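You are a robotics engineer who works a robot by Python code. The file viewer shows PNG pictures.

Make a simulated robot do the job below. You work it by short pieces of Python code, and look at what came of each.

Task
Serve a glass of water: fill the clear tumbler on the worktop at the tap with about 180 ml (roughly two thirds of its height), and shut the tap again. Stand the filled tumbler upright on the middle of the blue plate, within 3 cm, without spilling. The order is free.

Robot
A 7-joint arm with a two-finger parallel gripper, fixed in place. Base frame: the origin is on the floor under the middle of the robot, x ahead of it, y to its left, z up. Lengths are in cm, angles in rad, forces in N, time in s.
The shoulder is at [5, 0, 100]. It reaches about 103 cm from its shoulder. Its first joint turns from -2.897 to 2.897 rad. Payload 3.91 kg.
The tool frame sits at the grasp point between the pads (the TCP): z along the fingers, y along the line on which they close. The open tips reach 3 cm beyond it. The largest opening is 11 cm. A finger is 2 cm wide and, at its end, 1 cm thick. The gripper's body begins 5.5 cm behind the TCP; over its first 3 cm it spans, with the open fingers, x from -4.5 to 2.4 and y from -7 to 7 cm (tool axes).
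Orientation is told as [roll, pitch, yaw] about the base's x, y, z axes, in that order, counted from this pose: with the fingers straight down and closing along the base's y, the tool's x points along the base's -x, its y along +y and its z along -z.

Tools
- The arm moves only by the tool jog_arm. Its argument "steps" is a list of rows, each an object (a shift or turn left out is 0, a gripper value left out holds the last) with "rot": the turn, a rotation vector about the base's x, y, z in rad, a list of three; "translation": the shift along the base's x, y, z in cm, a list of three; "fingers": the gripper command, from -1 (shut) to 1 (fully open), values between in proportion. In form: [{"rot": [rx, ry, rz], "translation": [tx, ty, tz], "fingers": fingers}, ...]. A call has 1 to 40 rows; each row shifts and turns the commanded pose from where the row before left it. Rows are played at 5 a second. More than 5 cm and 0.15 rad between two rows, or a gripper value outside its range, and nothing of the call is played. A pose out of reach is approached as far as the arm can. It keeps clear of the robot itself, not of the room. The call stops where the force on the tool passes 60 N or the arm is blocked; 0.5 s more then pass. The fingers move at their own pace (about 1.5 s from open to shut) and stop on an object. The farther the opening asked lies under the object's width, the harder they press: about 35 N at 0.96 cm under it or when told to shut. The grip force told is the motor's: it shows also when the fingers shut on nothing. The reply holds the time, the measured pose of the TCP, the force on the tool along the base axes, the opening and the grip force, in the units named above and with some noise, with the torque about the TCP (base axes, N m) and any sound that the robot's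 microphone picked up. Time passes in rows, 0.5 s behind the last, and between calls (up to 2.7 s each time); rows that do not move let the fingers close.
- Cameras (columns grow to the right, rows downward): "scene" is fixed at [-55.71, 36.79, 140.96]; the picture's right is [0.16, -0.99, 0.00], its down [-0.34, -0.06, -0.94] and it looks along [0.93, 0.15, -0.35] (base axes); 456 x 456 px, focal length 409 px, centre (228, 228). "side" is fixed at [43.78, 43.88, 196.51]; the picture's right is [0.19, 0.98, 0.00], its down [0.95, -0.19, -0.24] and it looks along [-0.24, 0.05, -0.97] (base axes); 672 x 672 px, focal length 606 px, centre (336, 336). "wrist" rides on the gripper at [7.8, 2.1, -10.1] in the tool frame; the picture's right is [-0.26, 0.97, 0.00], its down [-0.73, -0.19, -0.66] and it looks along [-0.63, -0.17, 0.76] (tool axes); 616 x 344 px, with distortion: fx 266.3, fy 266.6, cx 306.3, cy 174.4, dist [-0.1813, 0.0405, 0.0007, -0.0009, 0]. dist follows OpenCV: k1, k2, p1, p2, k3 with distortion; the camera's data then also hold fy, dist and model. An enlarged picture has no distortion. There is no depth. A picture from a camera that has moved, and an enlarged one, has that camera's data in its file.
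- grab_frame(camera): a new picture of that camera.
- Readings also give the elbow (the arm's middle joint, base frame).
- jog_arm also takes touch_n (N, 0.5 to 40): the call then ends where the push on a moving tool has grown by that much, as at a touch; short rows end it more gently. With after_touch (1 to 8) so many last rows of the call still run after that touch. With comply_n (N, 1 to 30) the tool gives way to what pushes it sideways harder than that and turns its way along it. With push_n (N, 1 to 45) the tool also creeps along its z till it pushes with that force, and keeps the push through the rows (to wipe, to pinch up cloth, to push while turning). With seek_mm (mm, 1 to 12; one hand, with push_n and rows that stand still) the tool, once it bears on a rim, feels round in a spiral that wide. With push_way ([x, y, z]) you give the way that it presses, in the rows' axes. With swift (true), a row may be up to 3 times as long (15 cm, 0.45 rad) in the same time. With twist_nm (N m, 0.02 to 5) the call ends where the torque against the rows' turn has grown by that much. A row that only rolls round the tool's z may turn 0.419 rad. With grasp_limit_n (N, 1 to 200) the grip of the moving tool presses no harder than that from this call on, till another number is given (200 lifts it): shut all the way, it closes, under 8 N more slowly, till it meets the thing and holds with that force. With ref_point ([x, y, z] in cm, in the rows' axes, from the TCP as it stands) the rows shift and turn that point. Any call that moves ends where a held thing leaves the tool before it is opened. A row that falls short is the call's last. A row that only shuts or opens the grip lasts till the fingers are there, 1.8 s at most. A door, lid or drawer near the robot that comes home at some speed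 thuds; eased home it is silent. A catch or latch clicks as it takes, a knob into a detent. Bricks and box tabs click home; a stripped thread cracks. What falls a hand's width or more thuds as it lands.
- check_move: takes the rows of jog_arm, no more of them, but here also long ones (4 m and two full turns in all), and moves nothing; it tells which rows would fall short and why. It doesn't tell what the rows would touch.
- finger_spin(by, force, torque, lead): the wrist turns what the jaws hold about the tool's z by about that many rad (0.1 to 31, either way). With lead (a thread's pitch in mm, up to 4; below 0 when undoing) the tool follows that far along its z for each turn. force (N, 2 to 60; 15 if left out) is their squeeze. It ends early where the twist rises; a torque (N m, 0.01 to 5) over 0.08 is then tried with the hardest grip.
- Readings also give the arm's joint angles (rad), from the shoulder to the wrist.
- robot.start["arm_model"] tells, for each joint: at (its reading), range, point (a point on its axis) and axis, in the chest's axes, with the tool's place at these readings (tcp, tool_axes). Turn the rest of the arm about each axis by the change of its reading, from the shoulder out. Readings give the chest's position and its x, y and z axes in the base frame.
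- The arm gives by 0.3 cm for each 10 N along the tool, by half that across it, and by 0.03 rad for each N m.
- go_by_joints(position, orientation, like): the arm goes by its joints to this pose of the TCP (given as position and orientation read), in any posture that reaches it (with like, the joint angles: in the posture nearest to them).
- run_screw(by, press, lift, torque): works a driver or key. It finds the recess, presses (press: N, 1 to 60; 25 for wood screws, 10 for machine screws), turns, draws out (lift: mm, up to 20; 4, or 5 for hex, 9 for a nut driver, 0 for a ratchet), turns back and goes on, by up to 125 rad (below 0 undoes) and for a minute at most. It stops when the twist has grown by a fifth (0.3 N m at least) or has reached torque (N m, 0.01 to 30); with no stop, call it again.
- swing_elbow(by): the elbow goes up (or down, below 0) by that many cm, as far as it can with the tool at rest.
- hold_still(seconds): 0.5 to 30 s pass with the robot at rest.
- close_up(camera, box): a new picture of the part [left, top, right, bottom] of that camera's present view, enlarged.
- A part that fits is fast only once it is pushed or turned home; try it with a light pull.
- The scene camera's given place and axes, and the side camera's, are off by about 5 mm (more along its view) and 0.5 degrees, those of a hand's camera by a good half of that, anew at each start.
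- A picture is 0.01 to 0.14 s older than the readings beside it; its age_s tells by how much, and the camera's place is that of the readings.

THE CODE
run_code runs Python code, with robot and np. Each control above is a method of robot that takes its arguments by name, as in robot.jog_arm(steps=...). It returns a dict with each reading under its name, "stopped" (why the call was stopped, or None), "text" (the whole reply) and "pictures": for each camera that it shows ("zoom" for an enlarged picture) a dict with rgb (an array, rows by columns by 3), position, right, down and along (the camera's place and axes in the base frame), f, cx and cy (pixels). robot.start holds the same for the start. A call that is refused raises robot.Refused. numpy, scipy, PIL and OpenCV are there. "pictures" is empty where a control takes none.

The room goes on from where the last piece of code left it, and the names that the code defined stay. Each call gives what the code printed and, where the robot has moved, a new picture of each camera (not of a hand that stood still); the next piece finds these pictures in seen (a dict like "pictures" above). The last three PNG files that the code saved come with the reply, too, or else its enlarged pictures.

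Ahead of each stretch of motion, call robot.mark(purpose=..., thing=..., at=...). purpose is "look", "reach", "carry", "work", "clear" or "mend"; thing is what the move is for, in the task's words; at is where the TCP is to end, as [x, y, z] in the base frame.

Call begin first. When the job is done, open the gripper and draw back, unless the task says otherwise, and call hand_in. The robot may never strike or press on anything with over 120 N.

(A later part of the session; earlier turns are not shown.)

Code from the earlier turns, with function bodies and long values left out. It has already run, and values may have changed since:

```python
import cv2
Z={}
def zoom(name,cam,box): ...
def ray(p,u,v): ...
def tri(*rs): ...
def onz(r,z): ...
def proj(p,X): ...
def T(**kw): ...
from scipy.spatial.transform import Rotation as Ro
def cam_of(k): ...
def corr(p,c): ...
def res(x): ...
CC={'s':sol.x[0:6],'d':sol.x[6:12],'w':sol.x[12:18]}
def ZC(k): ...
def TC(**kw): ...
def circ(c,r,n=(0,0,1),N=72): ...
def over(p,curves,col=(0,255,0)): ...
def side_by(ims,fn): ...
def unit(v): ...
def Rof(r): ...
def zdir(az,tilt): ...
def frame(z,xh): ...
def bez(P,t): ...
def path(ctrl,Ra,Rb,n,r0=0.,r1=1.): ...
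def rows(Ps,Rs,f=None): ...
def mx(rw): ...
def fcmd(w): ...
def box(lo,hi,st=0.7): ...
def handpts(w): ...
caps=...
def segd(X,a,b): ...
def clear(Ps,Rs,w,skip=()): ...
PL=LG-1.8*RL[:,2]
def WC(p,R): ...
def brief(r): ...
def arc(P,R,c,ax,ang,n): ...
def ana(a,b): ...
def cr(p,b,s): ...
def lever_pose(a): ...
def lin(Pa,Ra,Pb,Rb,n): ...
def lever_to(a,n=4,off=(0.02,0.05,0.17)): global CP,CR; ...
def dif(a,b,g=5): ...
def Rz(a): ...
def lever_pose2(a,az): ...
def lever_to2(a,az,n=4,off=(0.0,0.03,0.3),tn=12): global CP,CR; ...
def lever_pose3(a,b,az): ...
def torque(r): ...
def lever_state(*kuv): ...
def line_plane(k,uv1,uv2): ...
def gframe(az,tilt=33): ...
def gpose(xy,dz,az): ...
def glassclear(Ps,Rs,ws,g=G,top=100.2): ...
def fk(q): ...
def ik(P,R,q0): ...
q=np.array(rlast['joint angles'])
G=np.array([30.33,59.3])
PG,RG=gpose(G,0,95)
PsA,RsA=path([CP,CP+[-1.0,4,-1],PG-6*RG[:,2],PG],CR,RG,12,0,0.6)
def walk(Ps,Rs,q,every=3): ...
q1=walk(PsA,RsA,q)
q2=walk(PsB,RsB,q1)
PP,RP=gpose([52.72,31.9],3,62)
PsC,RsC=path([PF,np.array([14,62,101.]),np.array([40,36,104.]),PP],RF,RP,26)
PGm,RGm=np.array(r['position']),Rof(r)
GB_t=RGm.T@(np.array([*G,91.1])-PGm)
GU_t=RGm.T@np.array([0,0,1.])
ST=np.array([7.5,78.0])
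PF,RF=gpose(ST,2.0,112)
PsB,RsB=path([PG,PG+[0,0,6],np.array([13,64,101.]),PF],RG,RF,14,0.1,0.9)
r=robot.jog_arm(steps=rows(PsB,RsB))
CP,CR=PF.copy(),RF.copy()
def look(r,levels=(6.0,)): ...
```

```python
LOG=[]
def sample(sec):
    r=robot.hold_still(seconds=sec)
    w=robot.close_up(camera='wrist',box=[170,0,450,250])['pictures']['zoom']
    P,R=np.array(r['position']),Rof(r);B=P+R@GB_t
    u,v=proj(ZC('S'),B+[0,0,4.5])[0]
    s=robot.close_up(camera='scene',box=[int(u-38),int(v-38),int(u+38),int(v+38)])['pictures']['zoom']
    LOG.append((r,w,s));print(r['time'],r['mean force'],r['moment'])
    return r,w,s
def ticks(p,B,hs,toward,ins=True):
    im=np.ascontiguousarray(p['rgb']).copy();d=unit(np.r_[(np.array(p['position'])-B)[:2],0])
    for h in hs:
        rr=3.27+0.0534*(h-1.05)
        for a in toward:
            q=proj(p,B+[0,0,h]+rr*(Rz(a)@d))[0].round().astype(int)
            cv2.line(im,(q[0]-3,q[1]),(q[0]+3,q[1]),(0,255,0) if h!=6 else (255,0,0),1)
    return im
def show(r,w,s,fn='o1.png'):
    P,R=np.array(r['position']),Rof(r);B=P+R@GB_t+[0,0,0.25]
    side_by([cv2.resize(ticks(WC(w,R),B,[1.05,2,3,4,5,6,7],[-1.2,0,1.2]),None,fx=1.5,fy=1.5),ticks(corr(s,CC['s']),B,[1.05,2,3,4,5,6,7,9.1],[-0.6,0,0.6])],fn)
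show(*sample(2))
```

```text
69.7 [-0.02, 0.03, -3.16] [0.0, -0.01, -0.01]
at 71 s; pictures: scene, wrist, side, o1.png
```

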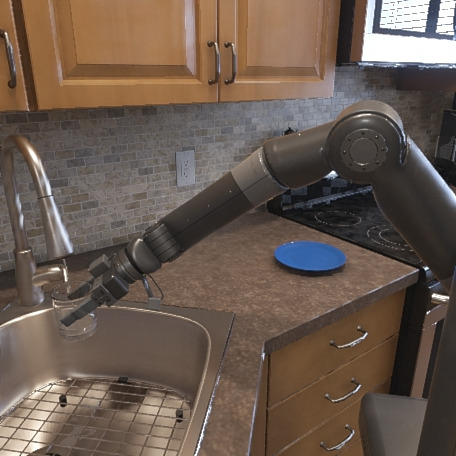

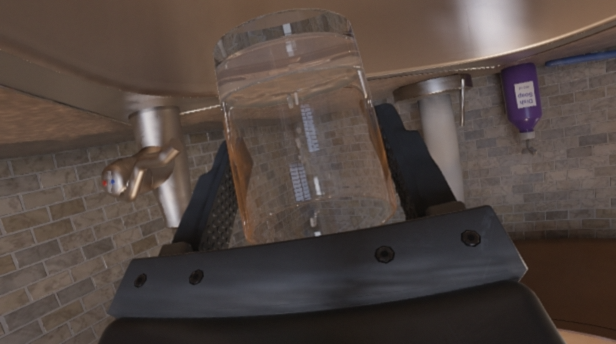

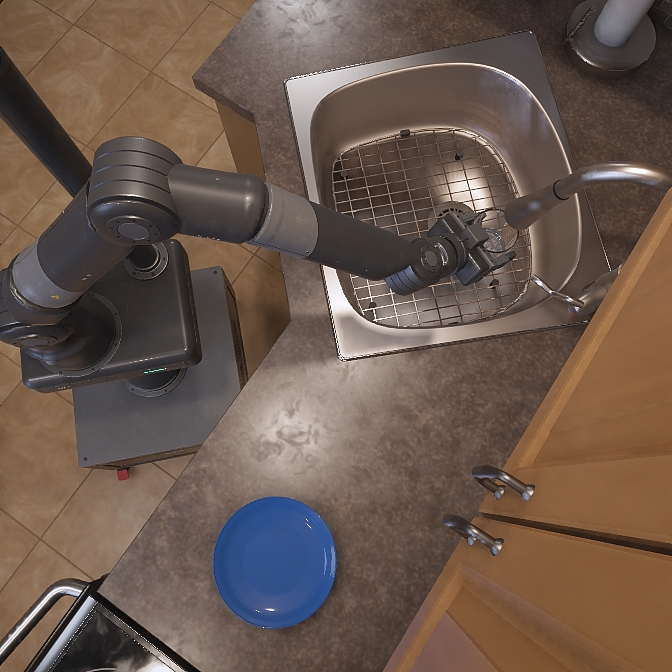

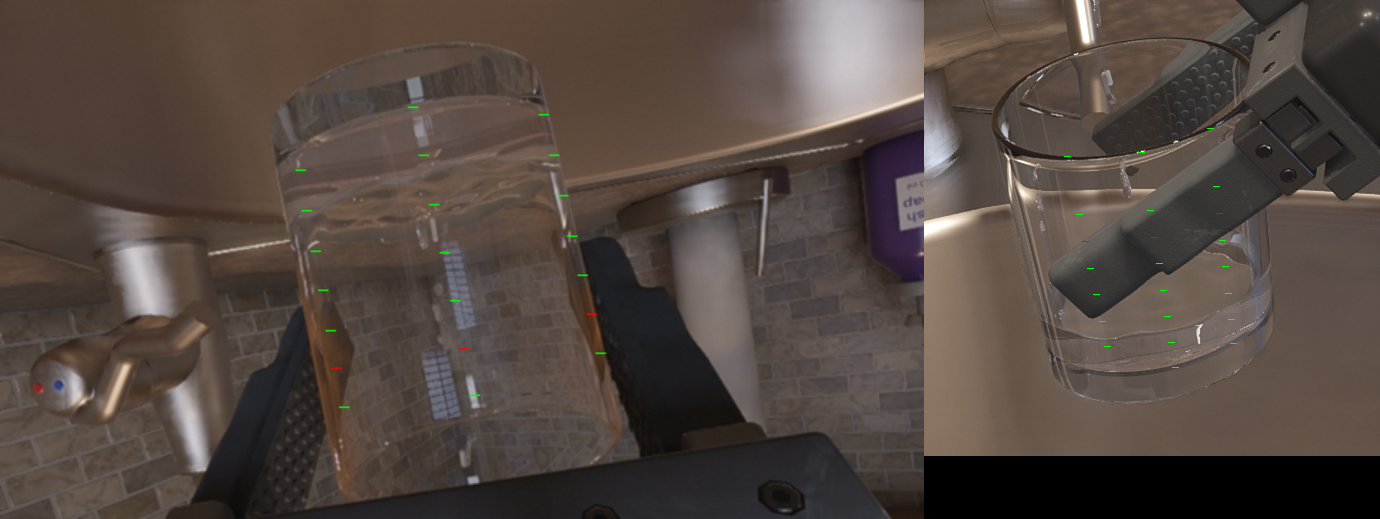

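```python
r=robot.hold_still(seconds=6);print(r['time'],r['mean force'])
show(*sample(5))
```

```text
80.7 [0.05, 0.03, -3.36]
86.1 [0.03, -0.08, -3.75] [-0.05, 0.02, 0.0]
at 88 s; pictures: scene, wrist, side, o1.png
```

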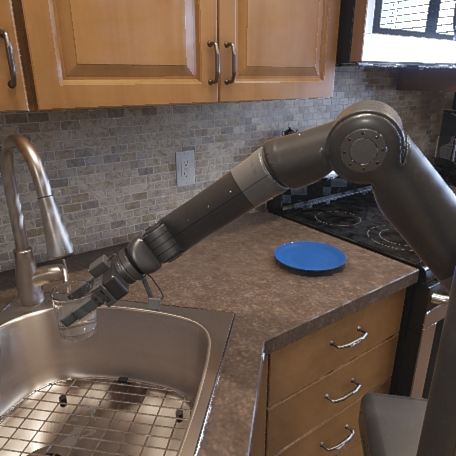

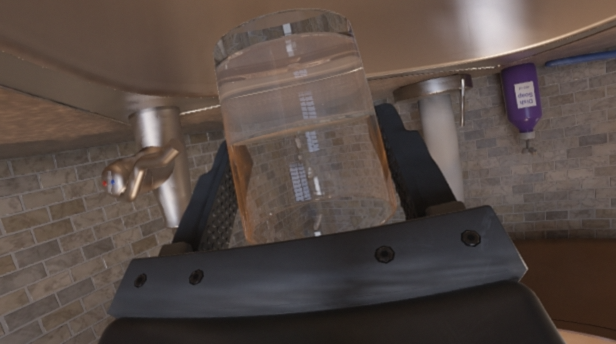

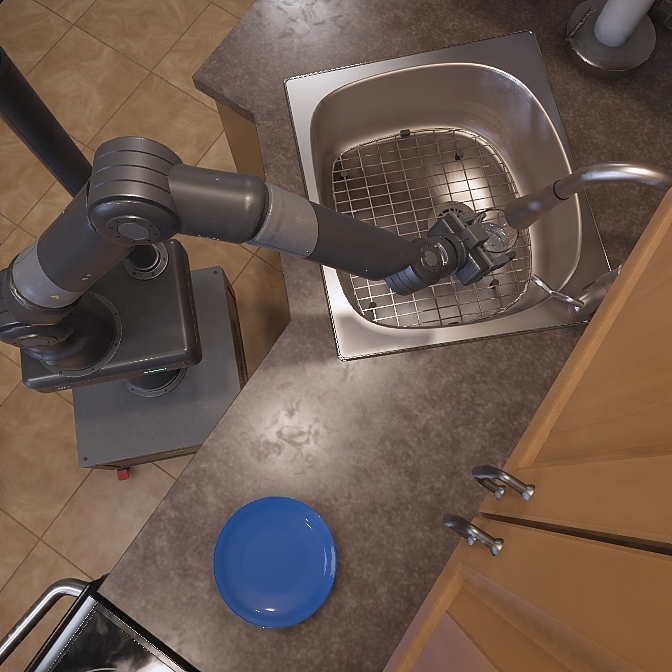

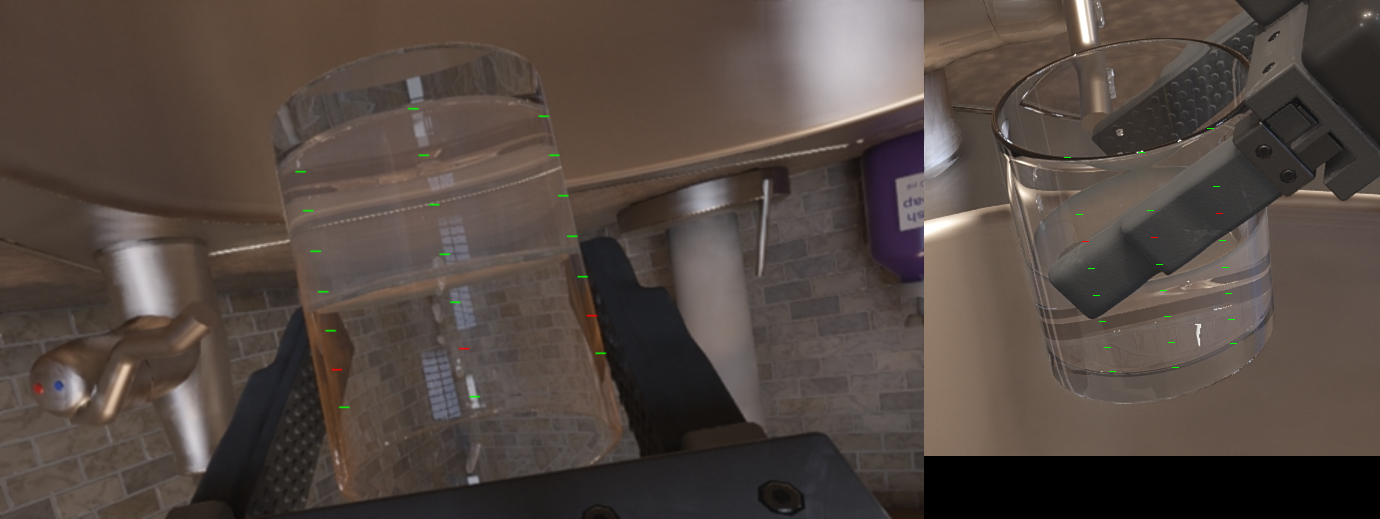

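```python
def plate_px(p):
    a=p['rgb'].astype(int);m=(a[...,2]>a[...,0]+45)&(a[...,2]>90);m[:400]=False;v,u=np.nonzero(m);return np.array([u.mean(),v.mean()]),m.sum()
print(plate_px(Z['D']),plate_px(seen['side']))
PLT=np.array([52.72,31.9])
PP,RP=gpose(PLT,2.5,62)
PsC,RsC=path([PF,np.array([15,60,102.]),np.array([38,40,105.]),PP+[-1,0.7,5],PP],RF,RP,26,0.1,0.85)
rwC=rows(PsC,RsC)
r=robot.hold_still(seconds=0.5);print(r['time'])
r=robot.hold_still(seconds=max(0.5,97.2-r['time']-0.35));print(r['time'],r['mean force'])
w=robot.close_up(camera='wrist',box=[170,0,450,250])['pictures']['zoom']
robot.mark(purpose='carry',thing='filled tumbler',at=[float(v) for v in PP-[0,0,1.9]])
r=robot.jog_arm(steps=rwC);brief(r);print(PP,mx(rwC))
if r['stopped'] is None: CP,CR=PP.copy(),RP.copy()
show(*sample(1))
d=zoom('d_pl2','side',[200,487,350,637]);side_by([d['rgb']],'o2.png')
```

```text
(array([274.34, 561.99]), np.int64(12731)) (array([274.34, 561.98]), np.int64(12729))
91.6
97.3 [-0.01, 0.03, -4.14]
t 103.8 P [52.27, 30.98, 100.49] ori [0.004, -0.994, 1.082] F [0.4, 0.0, -4.2] M [-0.03, 0.01, 0.01] w 7.7 gf 20.4 stop None
    joint angles: [-0.993, 0.293, -0.682, 2.213, 1.852, 0.761, -2.238]
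    elbow: [15.25, 11.36, 138.93]
[ 52.25  31.01 100.55] (np.float64(3.9728984243822287), np.float64(0.07019982474736884))
105.1 [0.08, 0.02, -4.6] [-0.06, 0.02, 0.02]
at 107 s; pictures: scene, wrist, side, o1.png, o2.png
```

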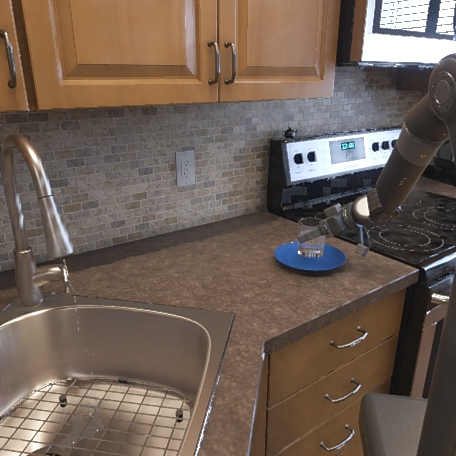

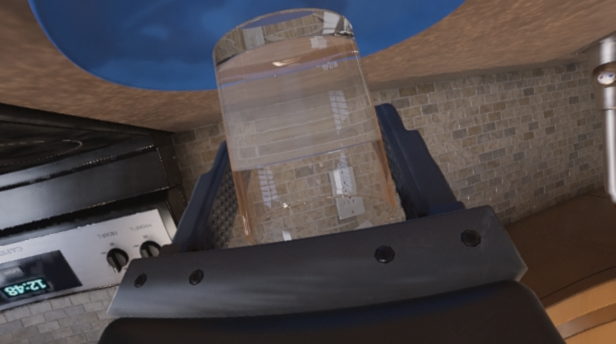

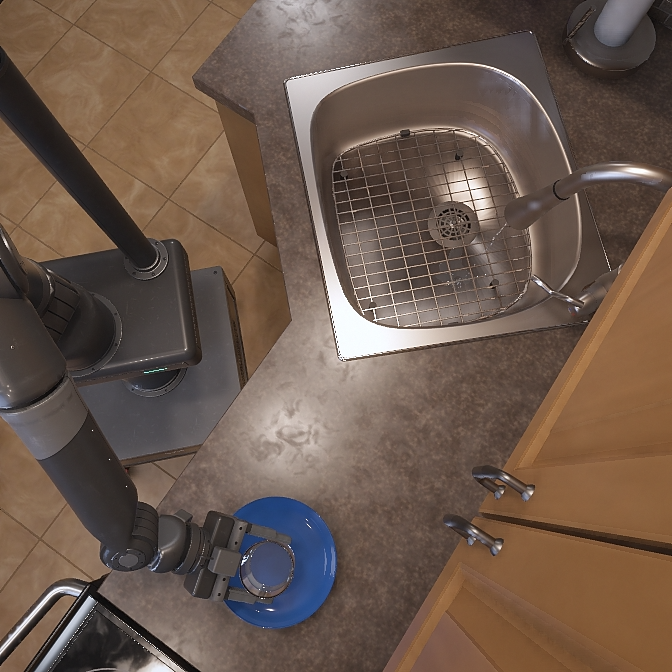

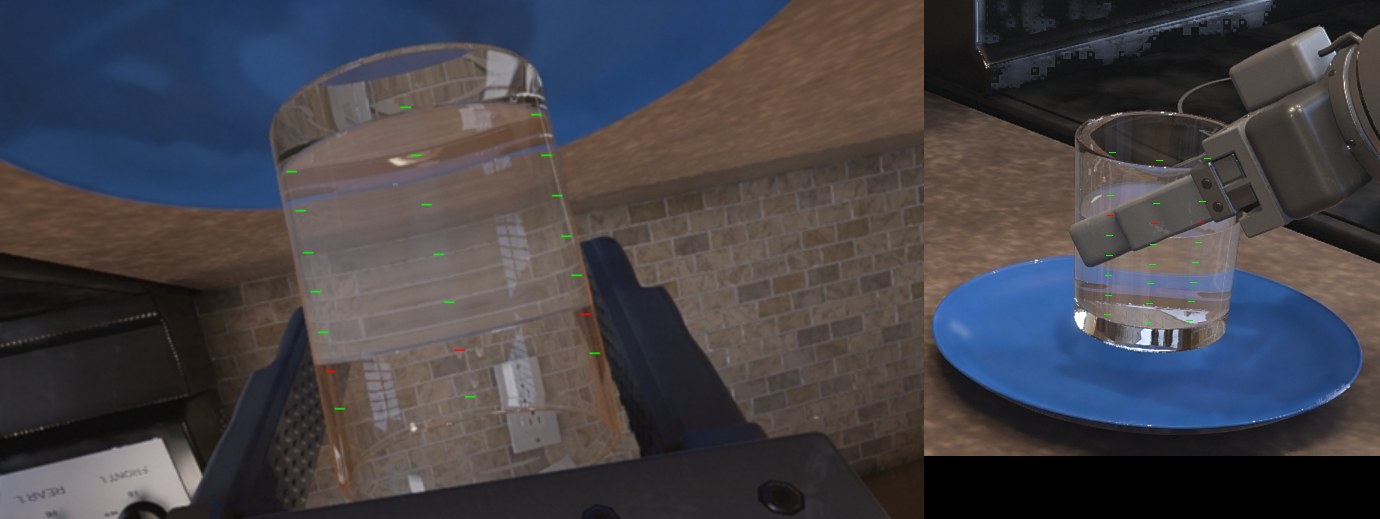

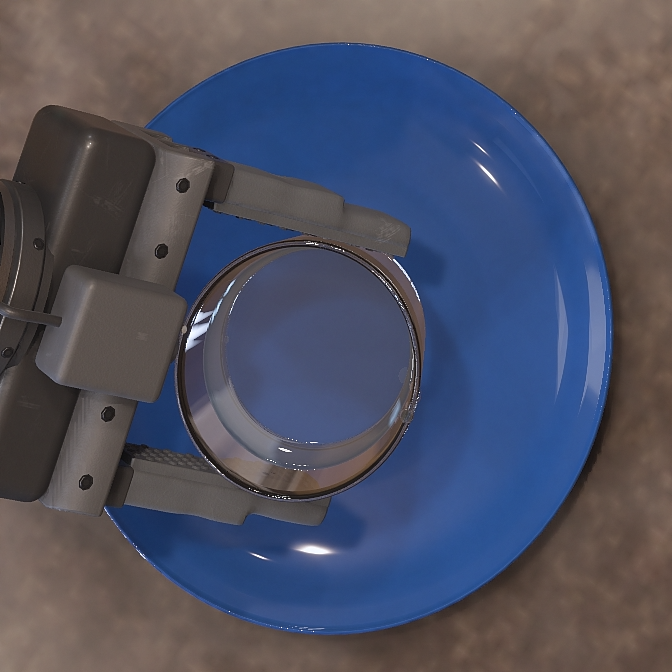

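```python
print(onz(ray(ZC('d_pl2'),299,369),102.9))
r=robot.jog_arm(steps=[{'translation':[0,0,-d]} for d in [0.4,0.4,0.35,0.25]+[0.15]*10],touch_n=3);brief(r)
r2=robot.hold_still(seconds=0.6);brief(r2)
s=zoom('s_pl3','scene',[265,200,355,290])
```

```text
[ 52.79  31.73 102.9 ]
t 113.3 P [52.37, 31.12, 98.67] ori [0.003, -0.995, 1.082] F [-0.6, 0.2, -3.2] M [-0.02, -0.04, 0.01] w 7.7 gf 21.2 stop stopped in row 9: the force on the tool changed by as much as was asked; the commanded pose now lies on the row's line, as far along as the tool got
    joint angles: [-0.979, 0.339, -0.672, 2.224, 1.913, 0.791, -2.297]
    elbow: [16.51, 12.53, 138.88]
    stopped in row 9: the force on the tool changed by as much as was asked; the commanded pose now lies on the row's line, as far along as the tool got
t 114.3 P [52.21, 31.06, 98.59] ori [0.003, -0.995, 1.082] F [0.4, -0.3, -2.6] M [-0.05, 0.01, 0.03] w 7.7 gf 21.6 stop None
    mean force: [-0.05, 0.34, -3.1]
    joint angles: [-0.979, 0.337, -0.672, 2.225, 1.913, 0.792, -2.299]
    elbow: [16.51, 12.53, 138.88]
at 115 s; pictures: scene, wrist, side, 124_zoom.png
```

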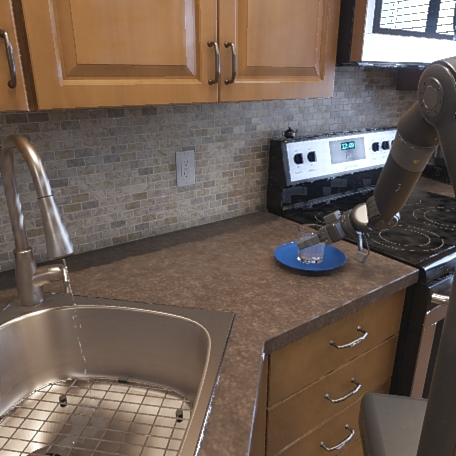

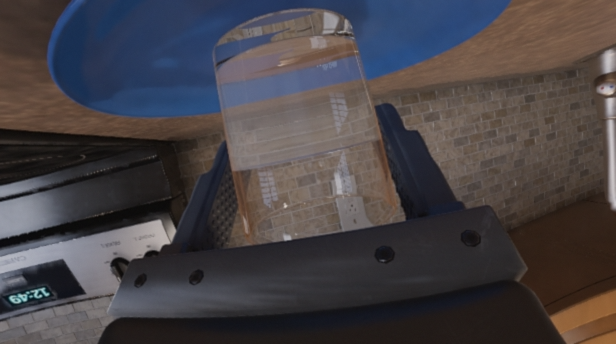

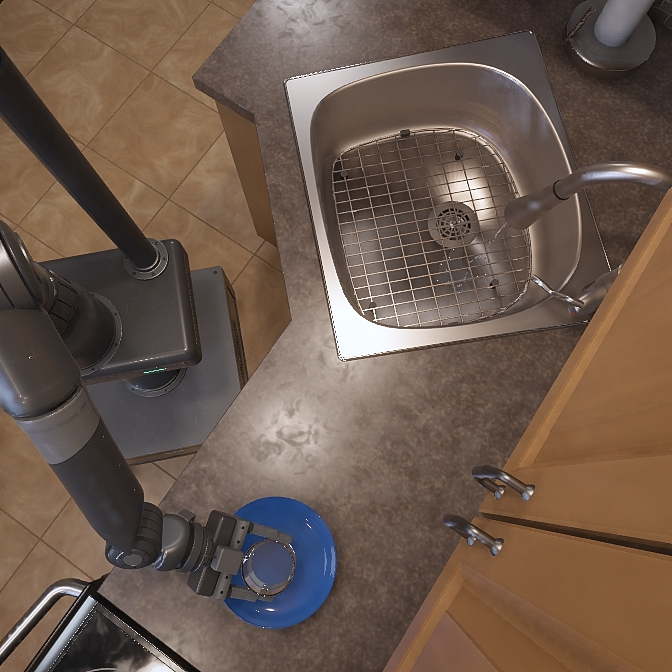

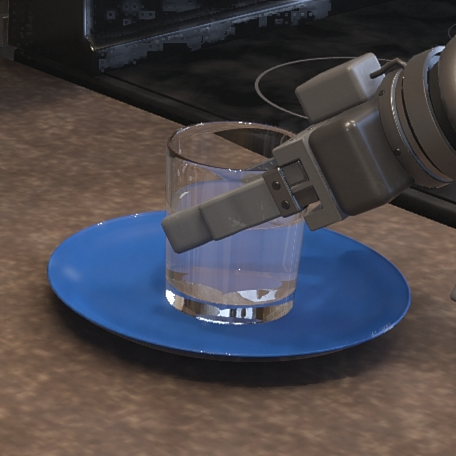

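```python
CP=np.array([52.25,31.01,98.62]);CR=RP.copy()
caps['glass']=(np.array([*PLT,91.]),np.array([*PLT,100.]),4.2)
PL2,RL2=lever_pose3(0.019,0.066,128);PL2=PL2+[0,0.03,0.05]
P1=CP-9*zdir(62,48)
PsD,RsD=path([CP,CP-26*zdir(62,42),np.array([33,26,113.]),np.array([30,62,112.]),PL2-22*RL2[:,2],PL2],CR,RL2,32,0.2,0.8)
ws=np.r_[[11]*14,np.linspace(10,4,6),[4]*13]
print(mx(rows(PsD,RsD)),glassclear(PsD,RsD,ws,PLT,101));print(PsD[::2])
print(clear(PsD[:20],RsD[:20],11),clear(PsD[20:],RsD[20:],4))
q4=walk(PsD,RsD,np.array(r2['joint angles']))
print([fk(ik(P,R,q4))[2][5].round(0).tolist() for P,R in zip(PsD[12::3],RsD[12::3])])
print(robot.check_move(steps=rows(PsD,RsD))['text'])
s=zoom('s_lev12','scene',[5,235,85,315])
```

```text
(np.float64(4.205017214213988), np.float64(0.09685993116014989)) [ 1.5  1.5  1.5  1.5  1.4  1.5  2.3  3.8  5.6  7.2  8.   8.2  8.8  9.9
 12.5 15.9 17.9 20.  22.2 24.2 26.3 28.7 30.3 31.3 32.5 33.7 34.8 35.9
 36.8 37.5 38.1 38.4 38.5]
[[ 52.25  31.01  98.62]
 [ 51.96  30.47  99.17]
 [ 51.02  28.93 100.81]
 [ 49.24  26.64 103.52]
 [ 46.05  24.59 107.21]
 [ 41.2   26.37 110.71]
 [ 37.31  32.47 112.08]
 [ 34.47  39.99 112.36]
 [ 32.17  48.03 112.1 ]
 [ 30.14  56.12 111.41]
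 [ 28.15  63.82 110.21]
 [ 25.99  70.66 108.33]
 [ 23.63  76.14 105.78]
 [ 21.32  80.04 102.97]
 [ 19.46  82.58 100.56]
 [ 18.27  84.01  98.98]
 [ 17.87  84.48  98.44]]
{'spout': (18.7, 'fing', 19), 'neck': (21.4, 'fing', 19), 'tapbody': (28.0, 'fing', 19), 'hub': (26.4, 'fing', 19), 'glass': (1.2, 'fing', 4), 'top': (2.6, 'cam', 0)} {'spout': (4.1, 'cam', 12), 'neck': (10.8, 'body', 9), 'tapbody': (5.7, 'fing', 12), 'hub': (4.1, 'fing', 9), 'glass': (26.1, 'body', 0), 'top': (2.3, 'fing', 12)}
   0 [-0.98  0.34 -0.67  2.23  1.91  0.79 -2.3 ] [ 16.4   12.54 138.65]
   3 [-0.98  0.29 -0.68  2.25  1.87  0.78 -2.28] [ 15.34  10.87 139.45]
   6 [-0.98  0.12 -0.71  2.3   1.71  0.71 -2.2 ] [ 11.7    5.34 141.32]
   9 [-1.01 -0.16 -0.65  2.35  1.31  0.55 -1.8 ] [  5.04  -4.43 141.97]
   12 [-1.11 -0.22 -0.47  2.28  0.9   0.48 -1.09] [  4.15  -5.74 141.81]
   15 [-1.2  -0.02 -0.37  2.06  0.81  0.63 -0.66] [  7.39   2.23 142.08]
   18 [-1.24  0.25 -0.31  1.76  0.89  0.85 -0.41] [ 10.69  12.98 139.75]
   21 [-1.26  0.52 -0.27  1.43  0.99  1.03 -0.21] [ 13.42  22.85 134.46]
   24 [-1.28  0.75 -0.23  1.15  1.06  1.1  -0.05] [ 14.79  29.96 128.05]
   27 [-1.32  0.9  -0.21  0.99  1.06  1.07  0.02] [ 14.52  33.89 123.25]
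   30 [-1.34  0.97 -0.2   0.9   1.06  1.03  0.05] [ 14.08  35.76 120.46]
   32 [-1.35  0.99 -0.19  0.89  1.06  1.03  0.06] [ 13.98  36.11 119.89]
[[32.0, 18.0, 125.0], [32.0, 30.0, 127.0], [34.0, 43.0, 127.0], [35.0, 55.0, 124.0], [33.0, 65.0, 120.0], [30.0, 70.0, 115.0], [28.0, 73.0, 113.0]]
every row is in reach
at 120 s; pictures: scene, wrist, side, 127_zoom.png
```

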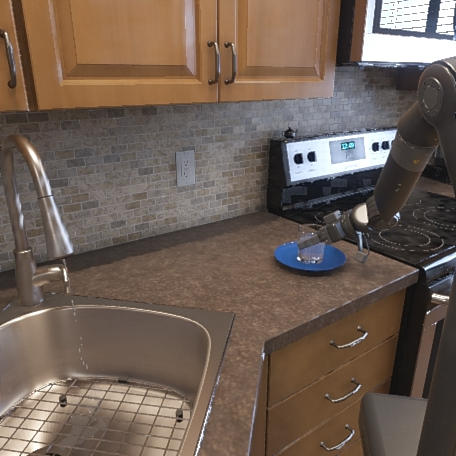

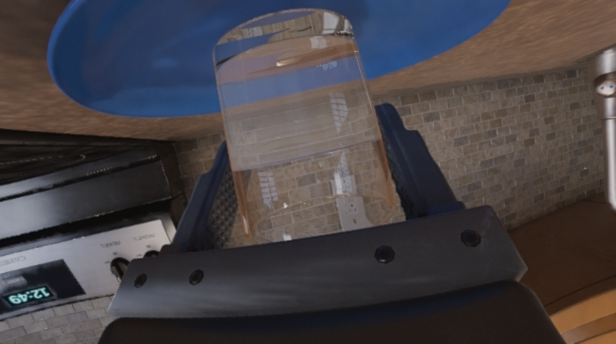

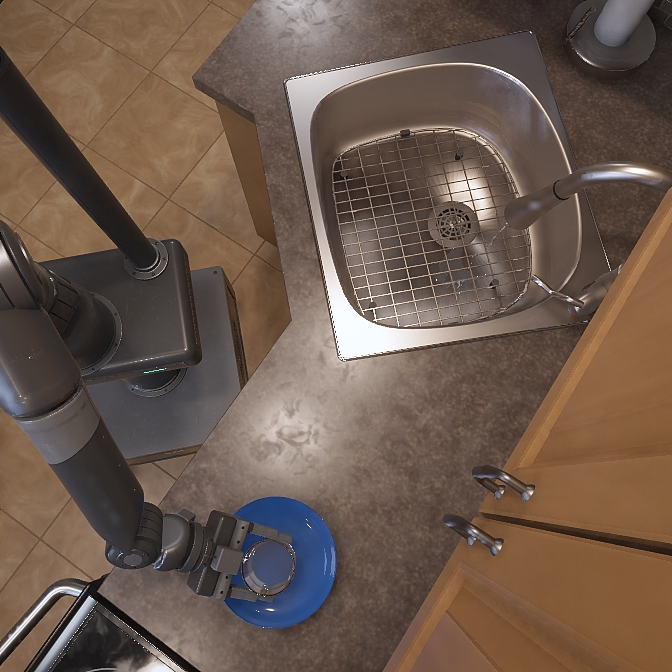

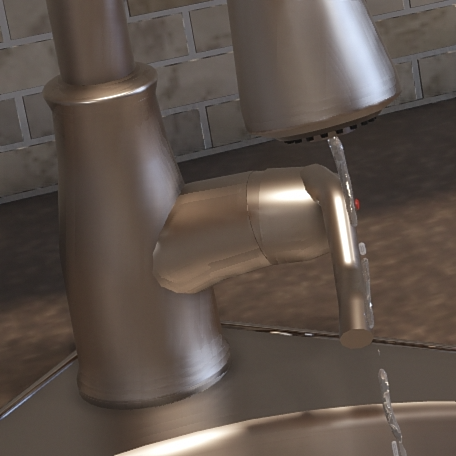

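```python
robot.mark(purpose='clear',thing='filled tumbler',at=[float(v) for v in CP])
r=robot.jog_arm(steps=[{'fingers':1}]);brief(r)
assert r['grip_width']>10.5
robot.mark(purpose='reach',thing='tap lever',at=[float(v) for v in PL2])
r=robot.jog_arm(steps=rows(PsD,RsD,[fcmd(w) for w in ws[1:]]));brief(r);print(PL2)
if r['stopped'] is None: CP,CR=PL2.copy(),RL2.copy()
p=zoom('w_l5','wrist',[220,50,420,230])
```

```text
t 121.5 P [52.22, 31.09, 98.57] ori [0.002, -0.995, 1.082] F [0.5, -0.3, 0.2] M [0.04, 0.02, -0.03] w 10.98 gf 0.1 stop None
    mean force: [-0.21, -0.39, -0.72]
    joint angles: [-0.979, 0.337, -0.672, 2.225, 1.915, 0.792, -2.299]
    elbow: [16.51, 12.53, 138.88]
t 128.7 P [17.67, 84.6, 98.31] ori [0.841, -0.02, 0.737] F [0.6, 0.1, 0.8] M [-0.04, 0.01, -0.03] w 4.02 gf 0.0 stop None
    joint angles: [-1.283, 0.981, -0.038, 0.89, 0.918, 0.977, 0.098]
    elbow: [15.65, 35.5, 119.85]
[17.87 84.48 98.44]
at 130 s; pictures: scene, wrist, side, 131_zoom.png
```

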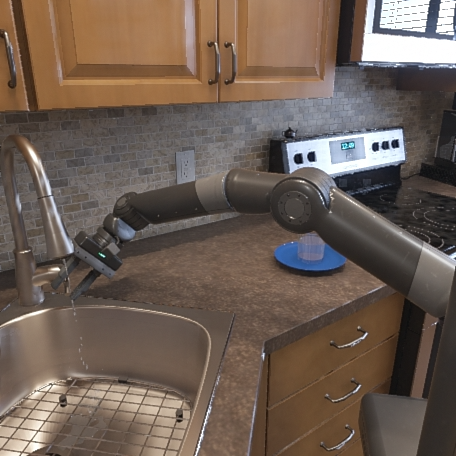

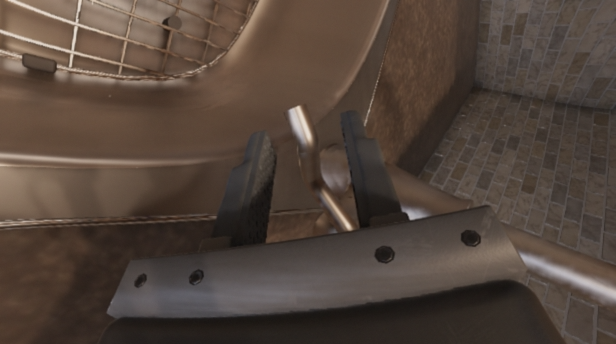

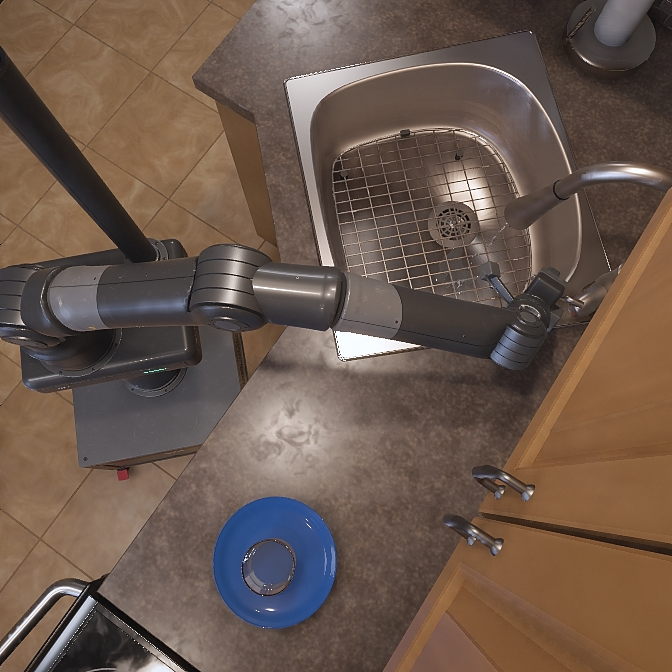

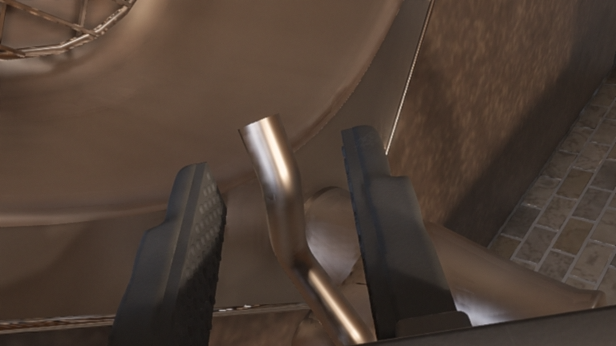

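```python
Pb,Rb=lever_pose3(0.0,0.0,128);Pb=Pb+[0.05,0,-0.55]
r=robot.jog_arm(steps=[{'fingers':-1}],grasp_limit_n=14);brief(r)
robot.mark(purpose='work',thing='tap lever',at=[float(v) for v in PL])
Ps,Rs=lin(CP,CR,Pb,Rb,5)
r=robot.jog_arm(steps=rows(Ps,Rs)+[{},{},{}],touch_n=18);brief(r);print(torque(r))
if r['stopped'] is None: CP,CR=Pb,Rb
s=zoom('s_lev13','scene',[5,235,85,315])
side_by([s['rgb'],ana(Z['s_lev'],s),cr({'rgb':ana(Z['s_lev'],s)},(320,300,390,380),5)],'o1.png')
```

```text
t 135.1 P [17.7, 84.64, 98.35] ori [0.845, -0.018, 0.734] F [0.1, 3.0, 0.6] M [-0.04, 0.21, -0.17] w 1.31 gf 14.7 stop None
    mean force: [0.1, 0.67, 0.05]
    joint angles: [-1.283, 0.979, -0.037, 0.89, 0.92, 0.976, 0.103]
    elbow: [15.65, 35.5, 119.85]
t 137.2 P [17.74, 84.55, 97.98] ori [0.828, -0.066, 0.725] F [0.1, 0.7, 11.2] M [0.03, 0.28, -0.16] w 1.29 gf 13.1 stop None
    mean force: [0.34, 0.49, 11.56]
    joint angles: [-1.293, 0.963, -0.04, 0.932, 0.913, 0.918, 0.065]
    elbow: [15.05, 35.17, 120.64]
lift -0.98 swing 0.15
at 138 s; pictures: scene, wrist, side, o1.png
```

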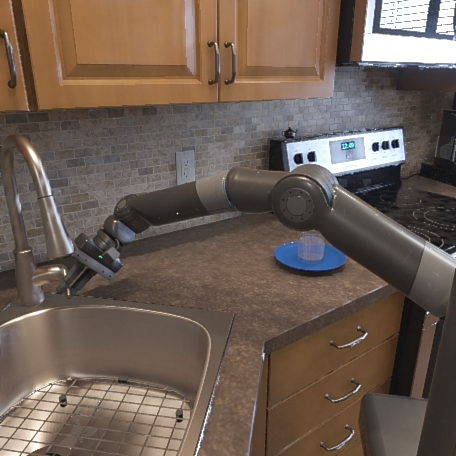

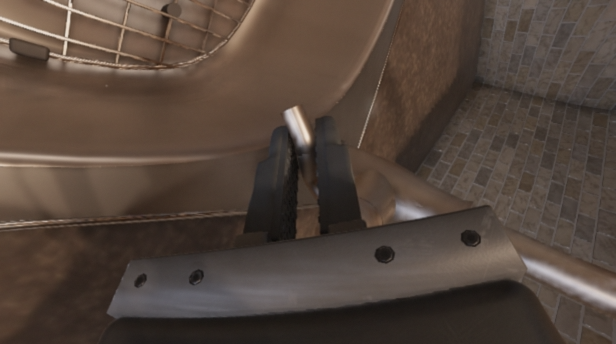

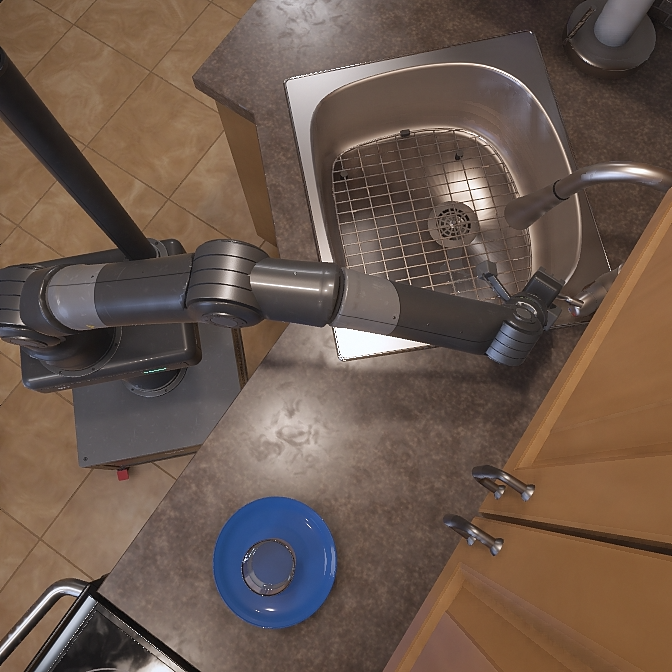

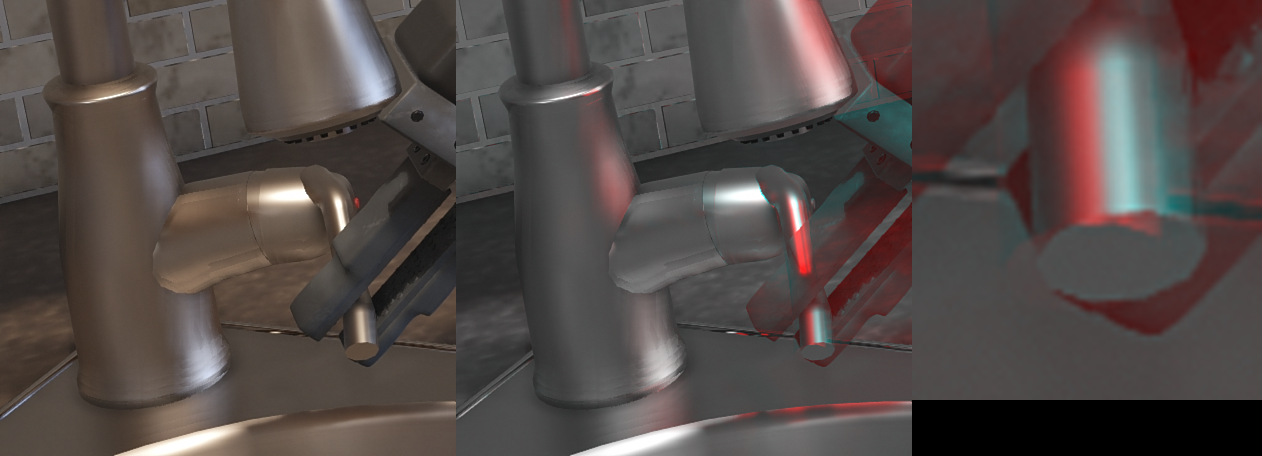

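```python
Pb=CP+[-0.35,0.3,0.15]
Ps,Rs=lin(CP,CR,Pb,Rz(-0.015)@CR,2)
r=robot.jog_arm(steps=rows(Ps,Rs));brief(r);CP,CR=Ps[-1],Rs[-1]
PE=CP-14*CR[:,2]+[-2,-5,1]
robot.mark(purpose='clear',thing='tap lever',at=[float(v) for v in PE])
Ps,Rs=path([CP,CP-11*CR[:,2],PE],CR,CR,10)
r=robot.jog_arm(steps=[{'fingers':fcmd(4.5)}]+rows(Ps,Rs,[fcmd(4.5)]*5+[1]*5));brief(r)
s=zoom('s_lev14','scene',[5,235,85,315]);d=zoom('d_lev14','side',[520,230,632,342])
side_by([s['rgb'],ana(Z['s_lev'],s),ana(Z['d_lev'],d)],'o1.png')
s=zoom('s_end','scene',[273,208,349,284]);d=zoom('d_end','side',[200,487,350,637])
cs=[circ([*PLT,100.95],3.95,N=30),circ([*PLT,91.85+5.9],3.55,N=30)]
side_by([s['rgb'],over(ZC('s_end'),cs),over(ZC('d_end'),cs[:1]+[circ([*PLT,92.9],10,N=40)])],'o2.png')
```

```text
t 139.6 P [17.7, 84.62, 97.95] ori [0.821, -0.072, 0.707] F [4.1, -5.1, 7.7] M [-0.1, 0.18, -0.19] w 1.32 gf 13.0 stop None
    joint angles: [-1.304, 0.956, -0.049, 0.941, 0.908, 0.897, 0.084]
    elbow: [14.99, 35.49, 120.92]
t 143.2 P [21.62, 71.65, 108.19] ori [0.819, -0.076, 0.712] F [0.4, -0.1, 0.4] M [-0.03, 0.01, 0.01] w 11.02 gf 0.0 stop None
    joint angles: [-1.189, 0.578, -0.035, 1.37, 0.927, 0.951, -0.056]
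    elbow: [14.8, 24.16, 132.88]
at 143 s; pictures: scene, wrist, side, o1.png, o2.png
```

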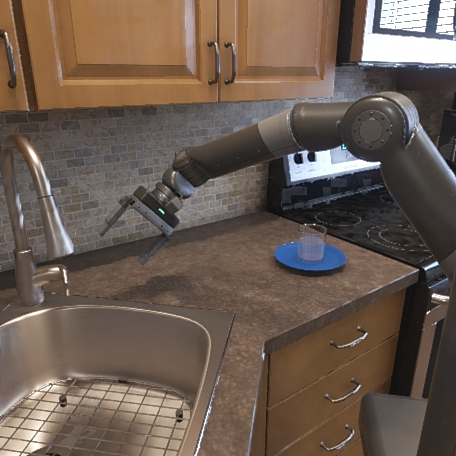

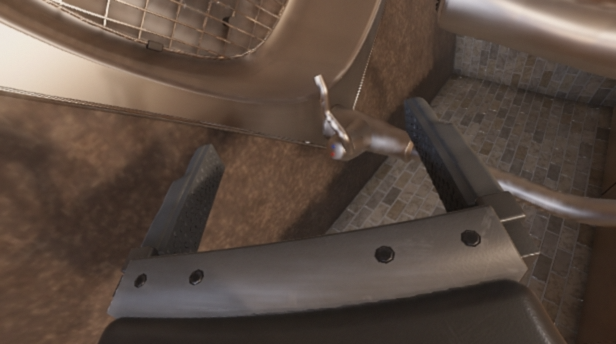

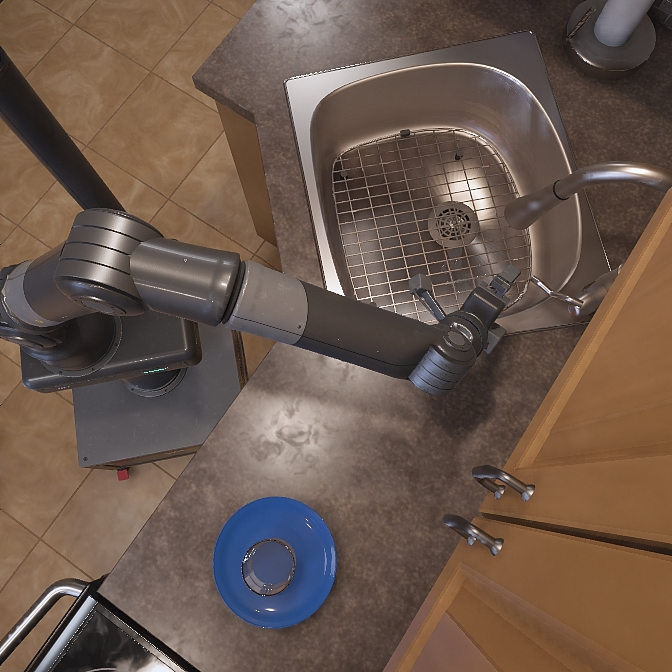

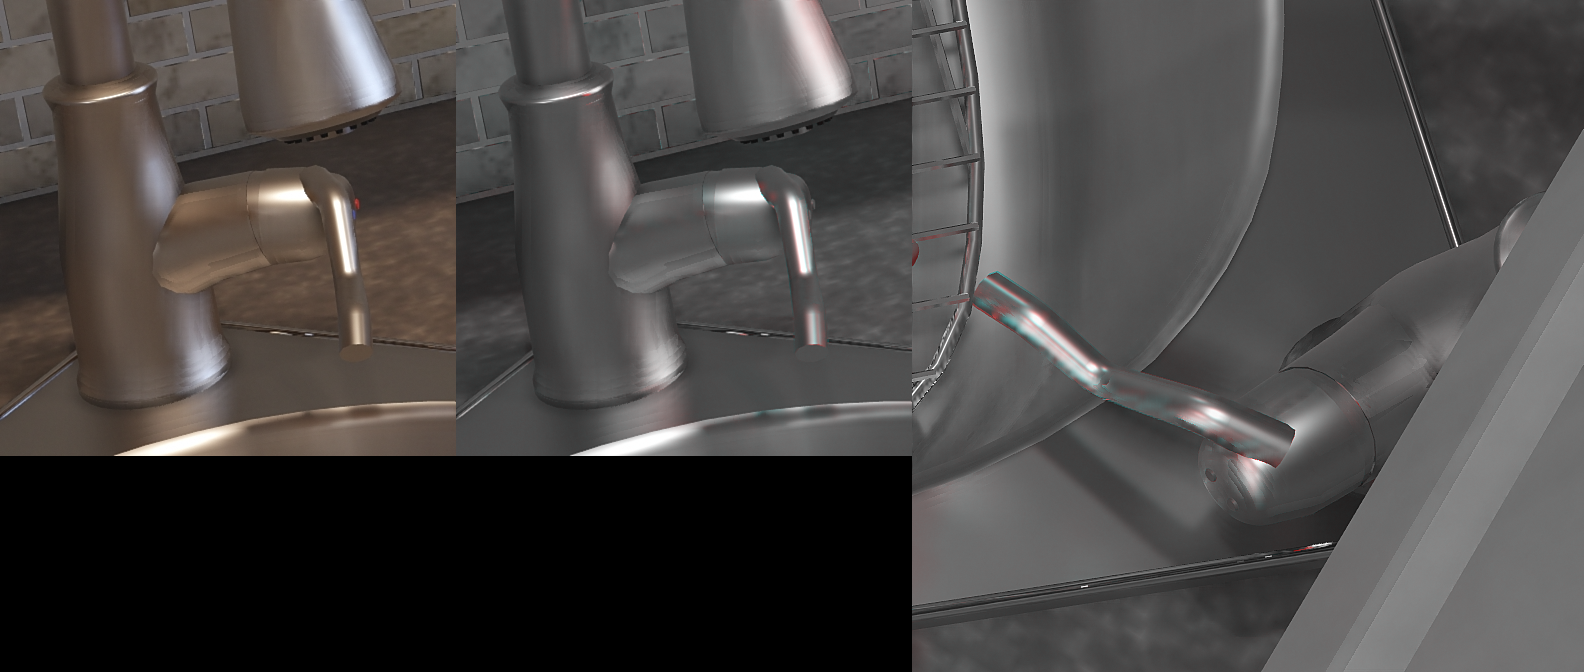

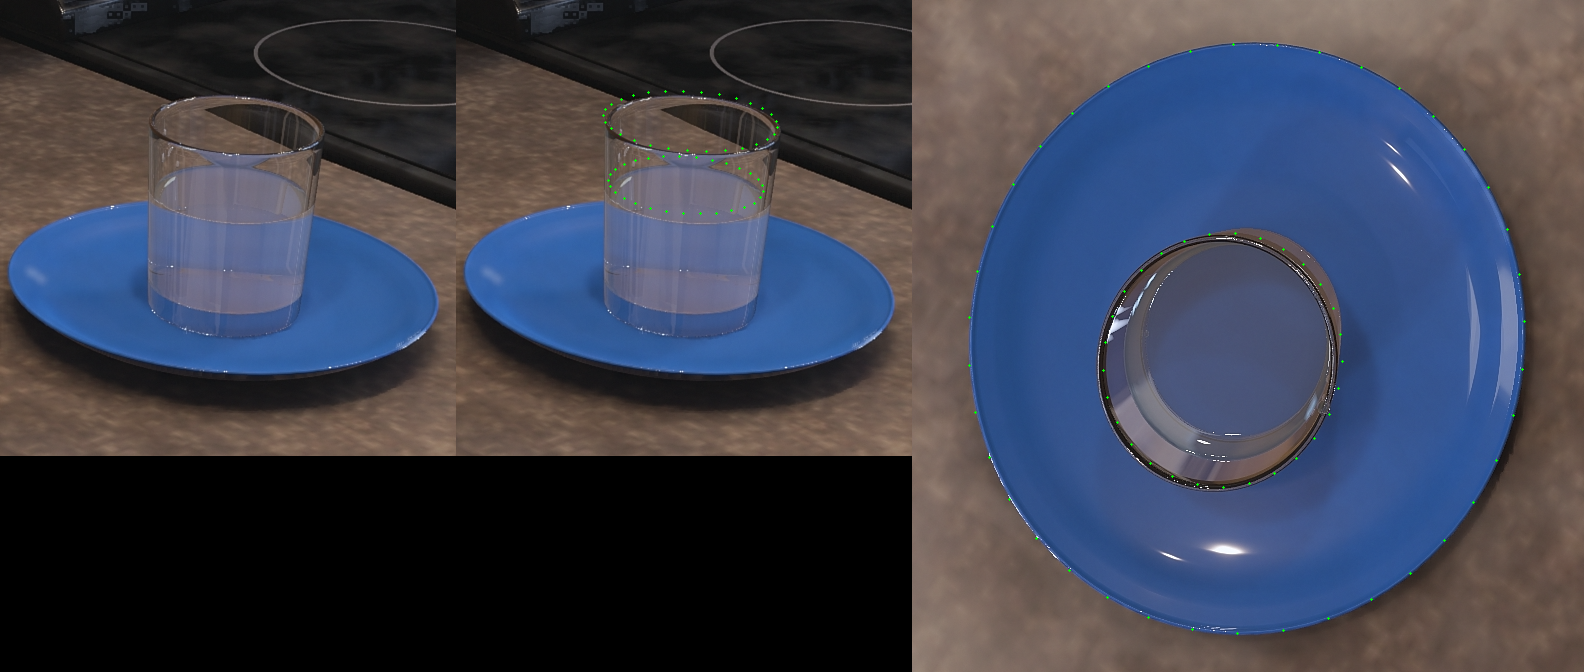

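```python
rim,_=TC(s_end=(237,125.5),d_end=(305,363));print('rim',rim,'off centre',np.linalg.norm(rim[:2]-PLT))
from scipy.optimize import brentq
def zfront(v,rad): return brentq(lambda z: proj(ZC('s_end'),circ([*rim[:2],z],rad,N=360))[:,1].max()-v,85,105)
zs=[zfront(156,3.98),zfront(223,3.55),zfront(313,3.28),zfront(337,3.55)];print(zs)
h=zs[1]-zs[2];print('depth',h,'ml',33.8*h+0.55*h*h,'fraction',(zs[1]-zs[3])/(zs[0]-zs[3]))
d=zoom('d_all','side',[190,260,600,670]);s=zoom('s_all','scene',[0,190,266,456])
```

```text
rim [ 52.86  31.69 100.63] off centre 0.25139002866913635
[100.67154103663235, 97.23769104601732, 92.61693765577554, 91.52325052687463]
depth 4.620753390241774 ml 167.92471363155892 fraction 0.6246457207548852
at 143 s; pictures: 144_zoom.png, 145_zoom.png
```

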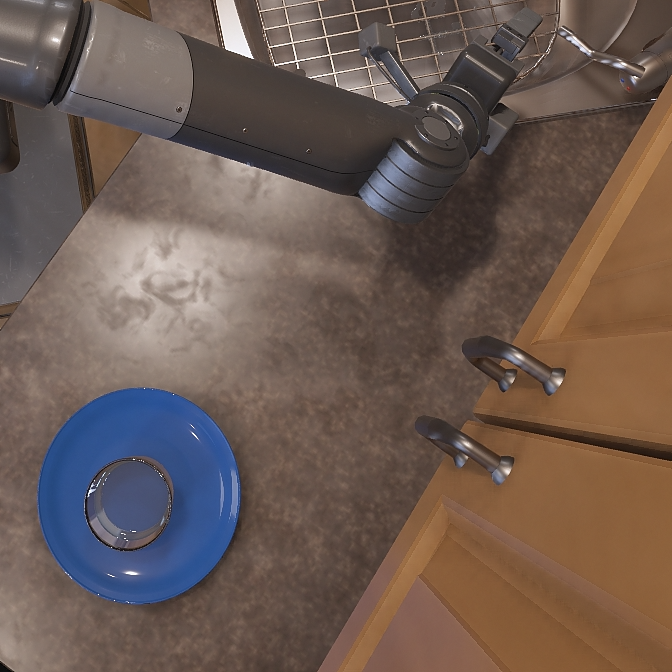

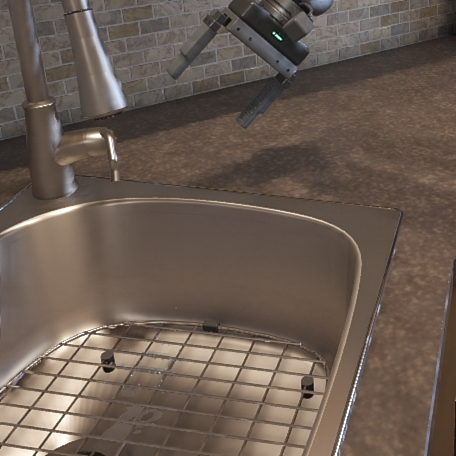

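Request:
hand_in()

```text
Handed in.
```

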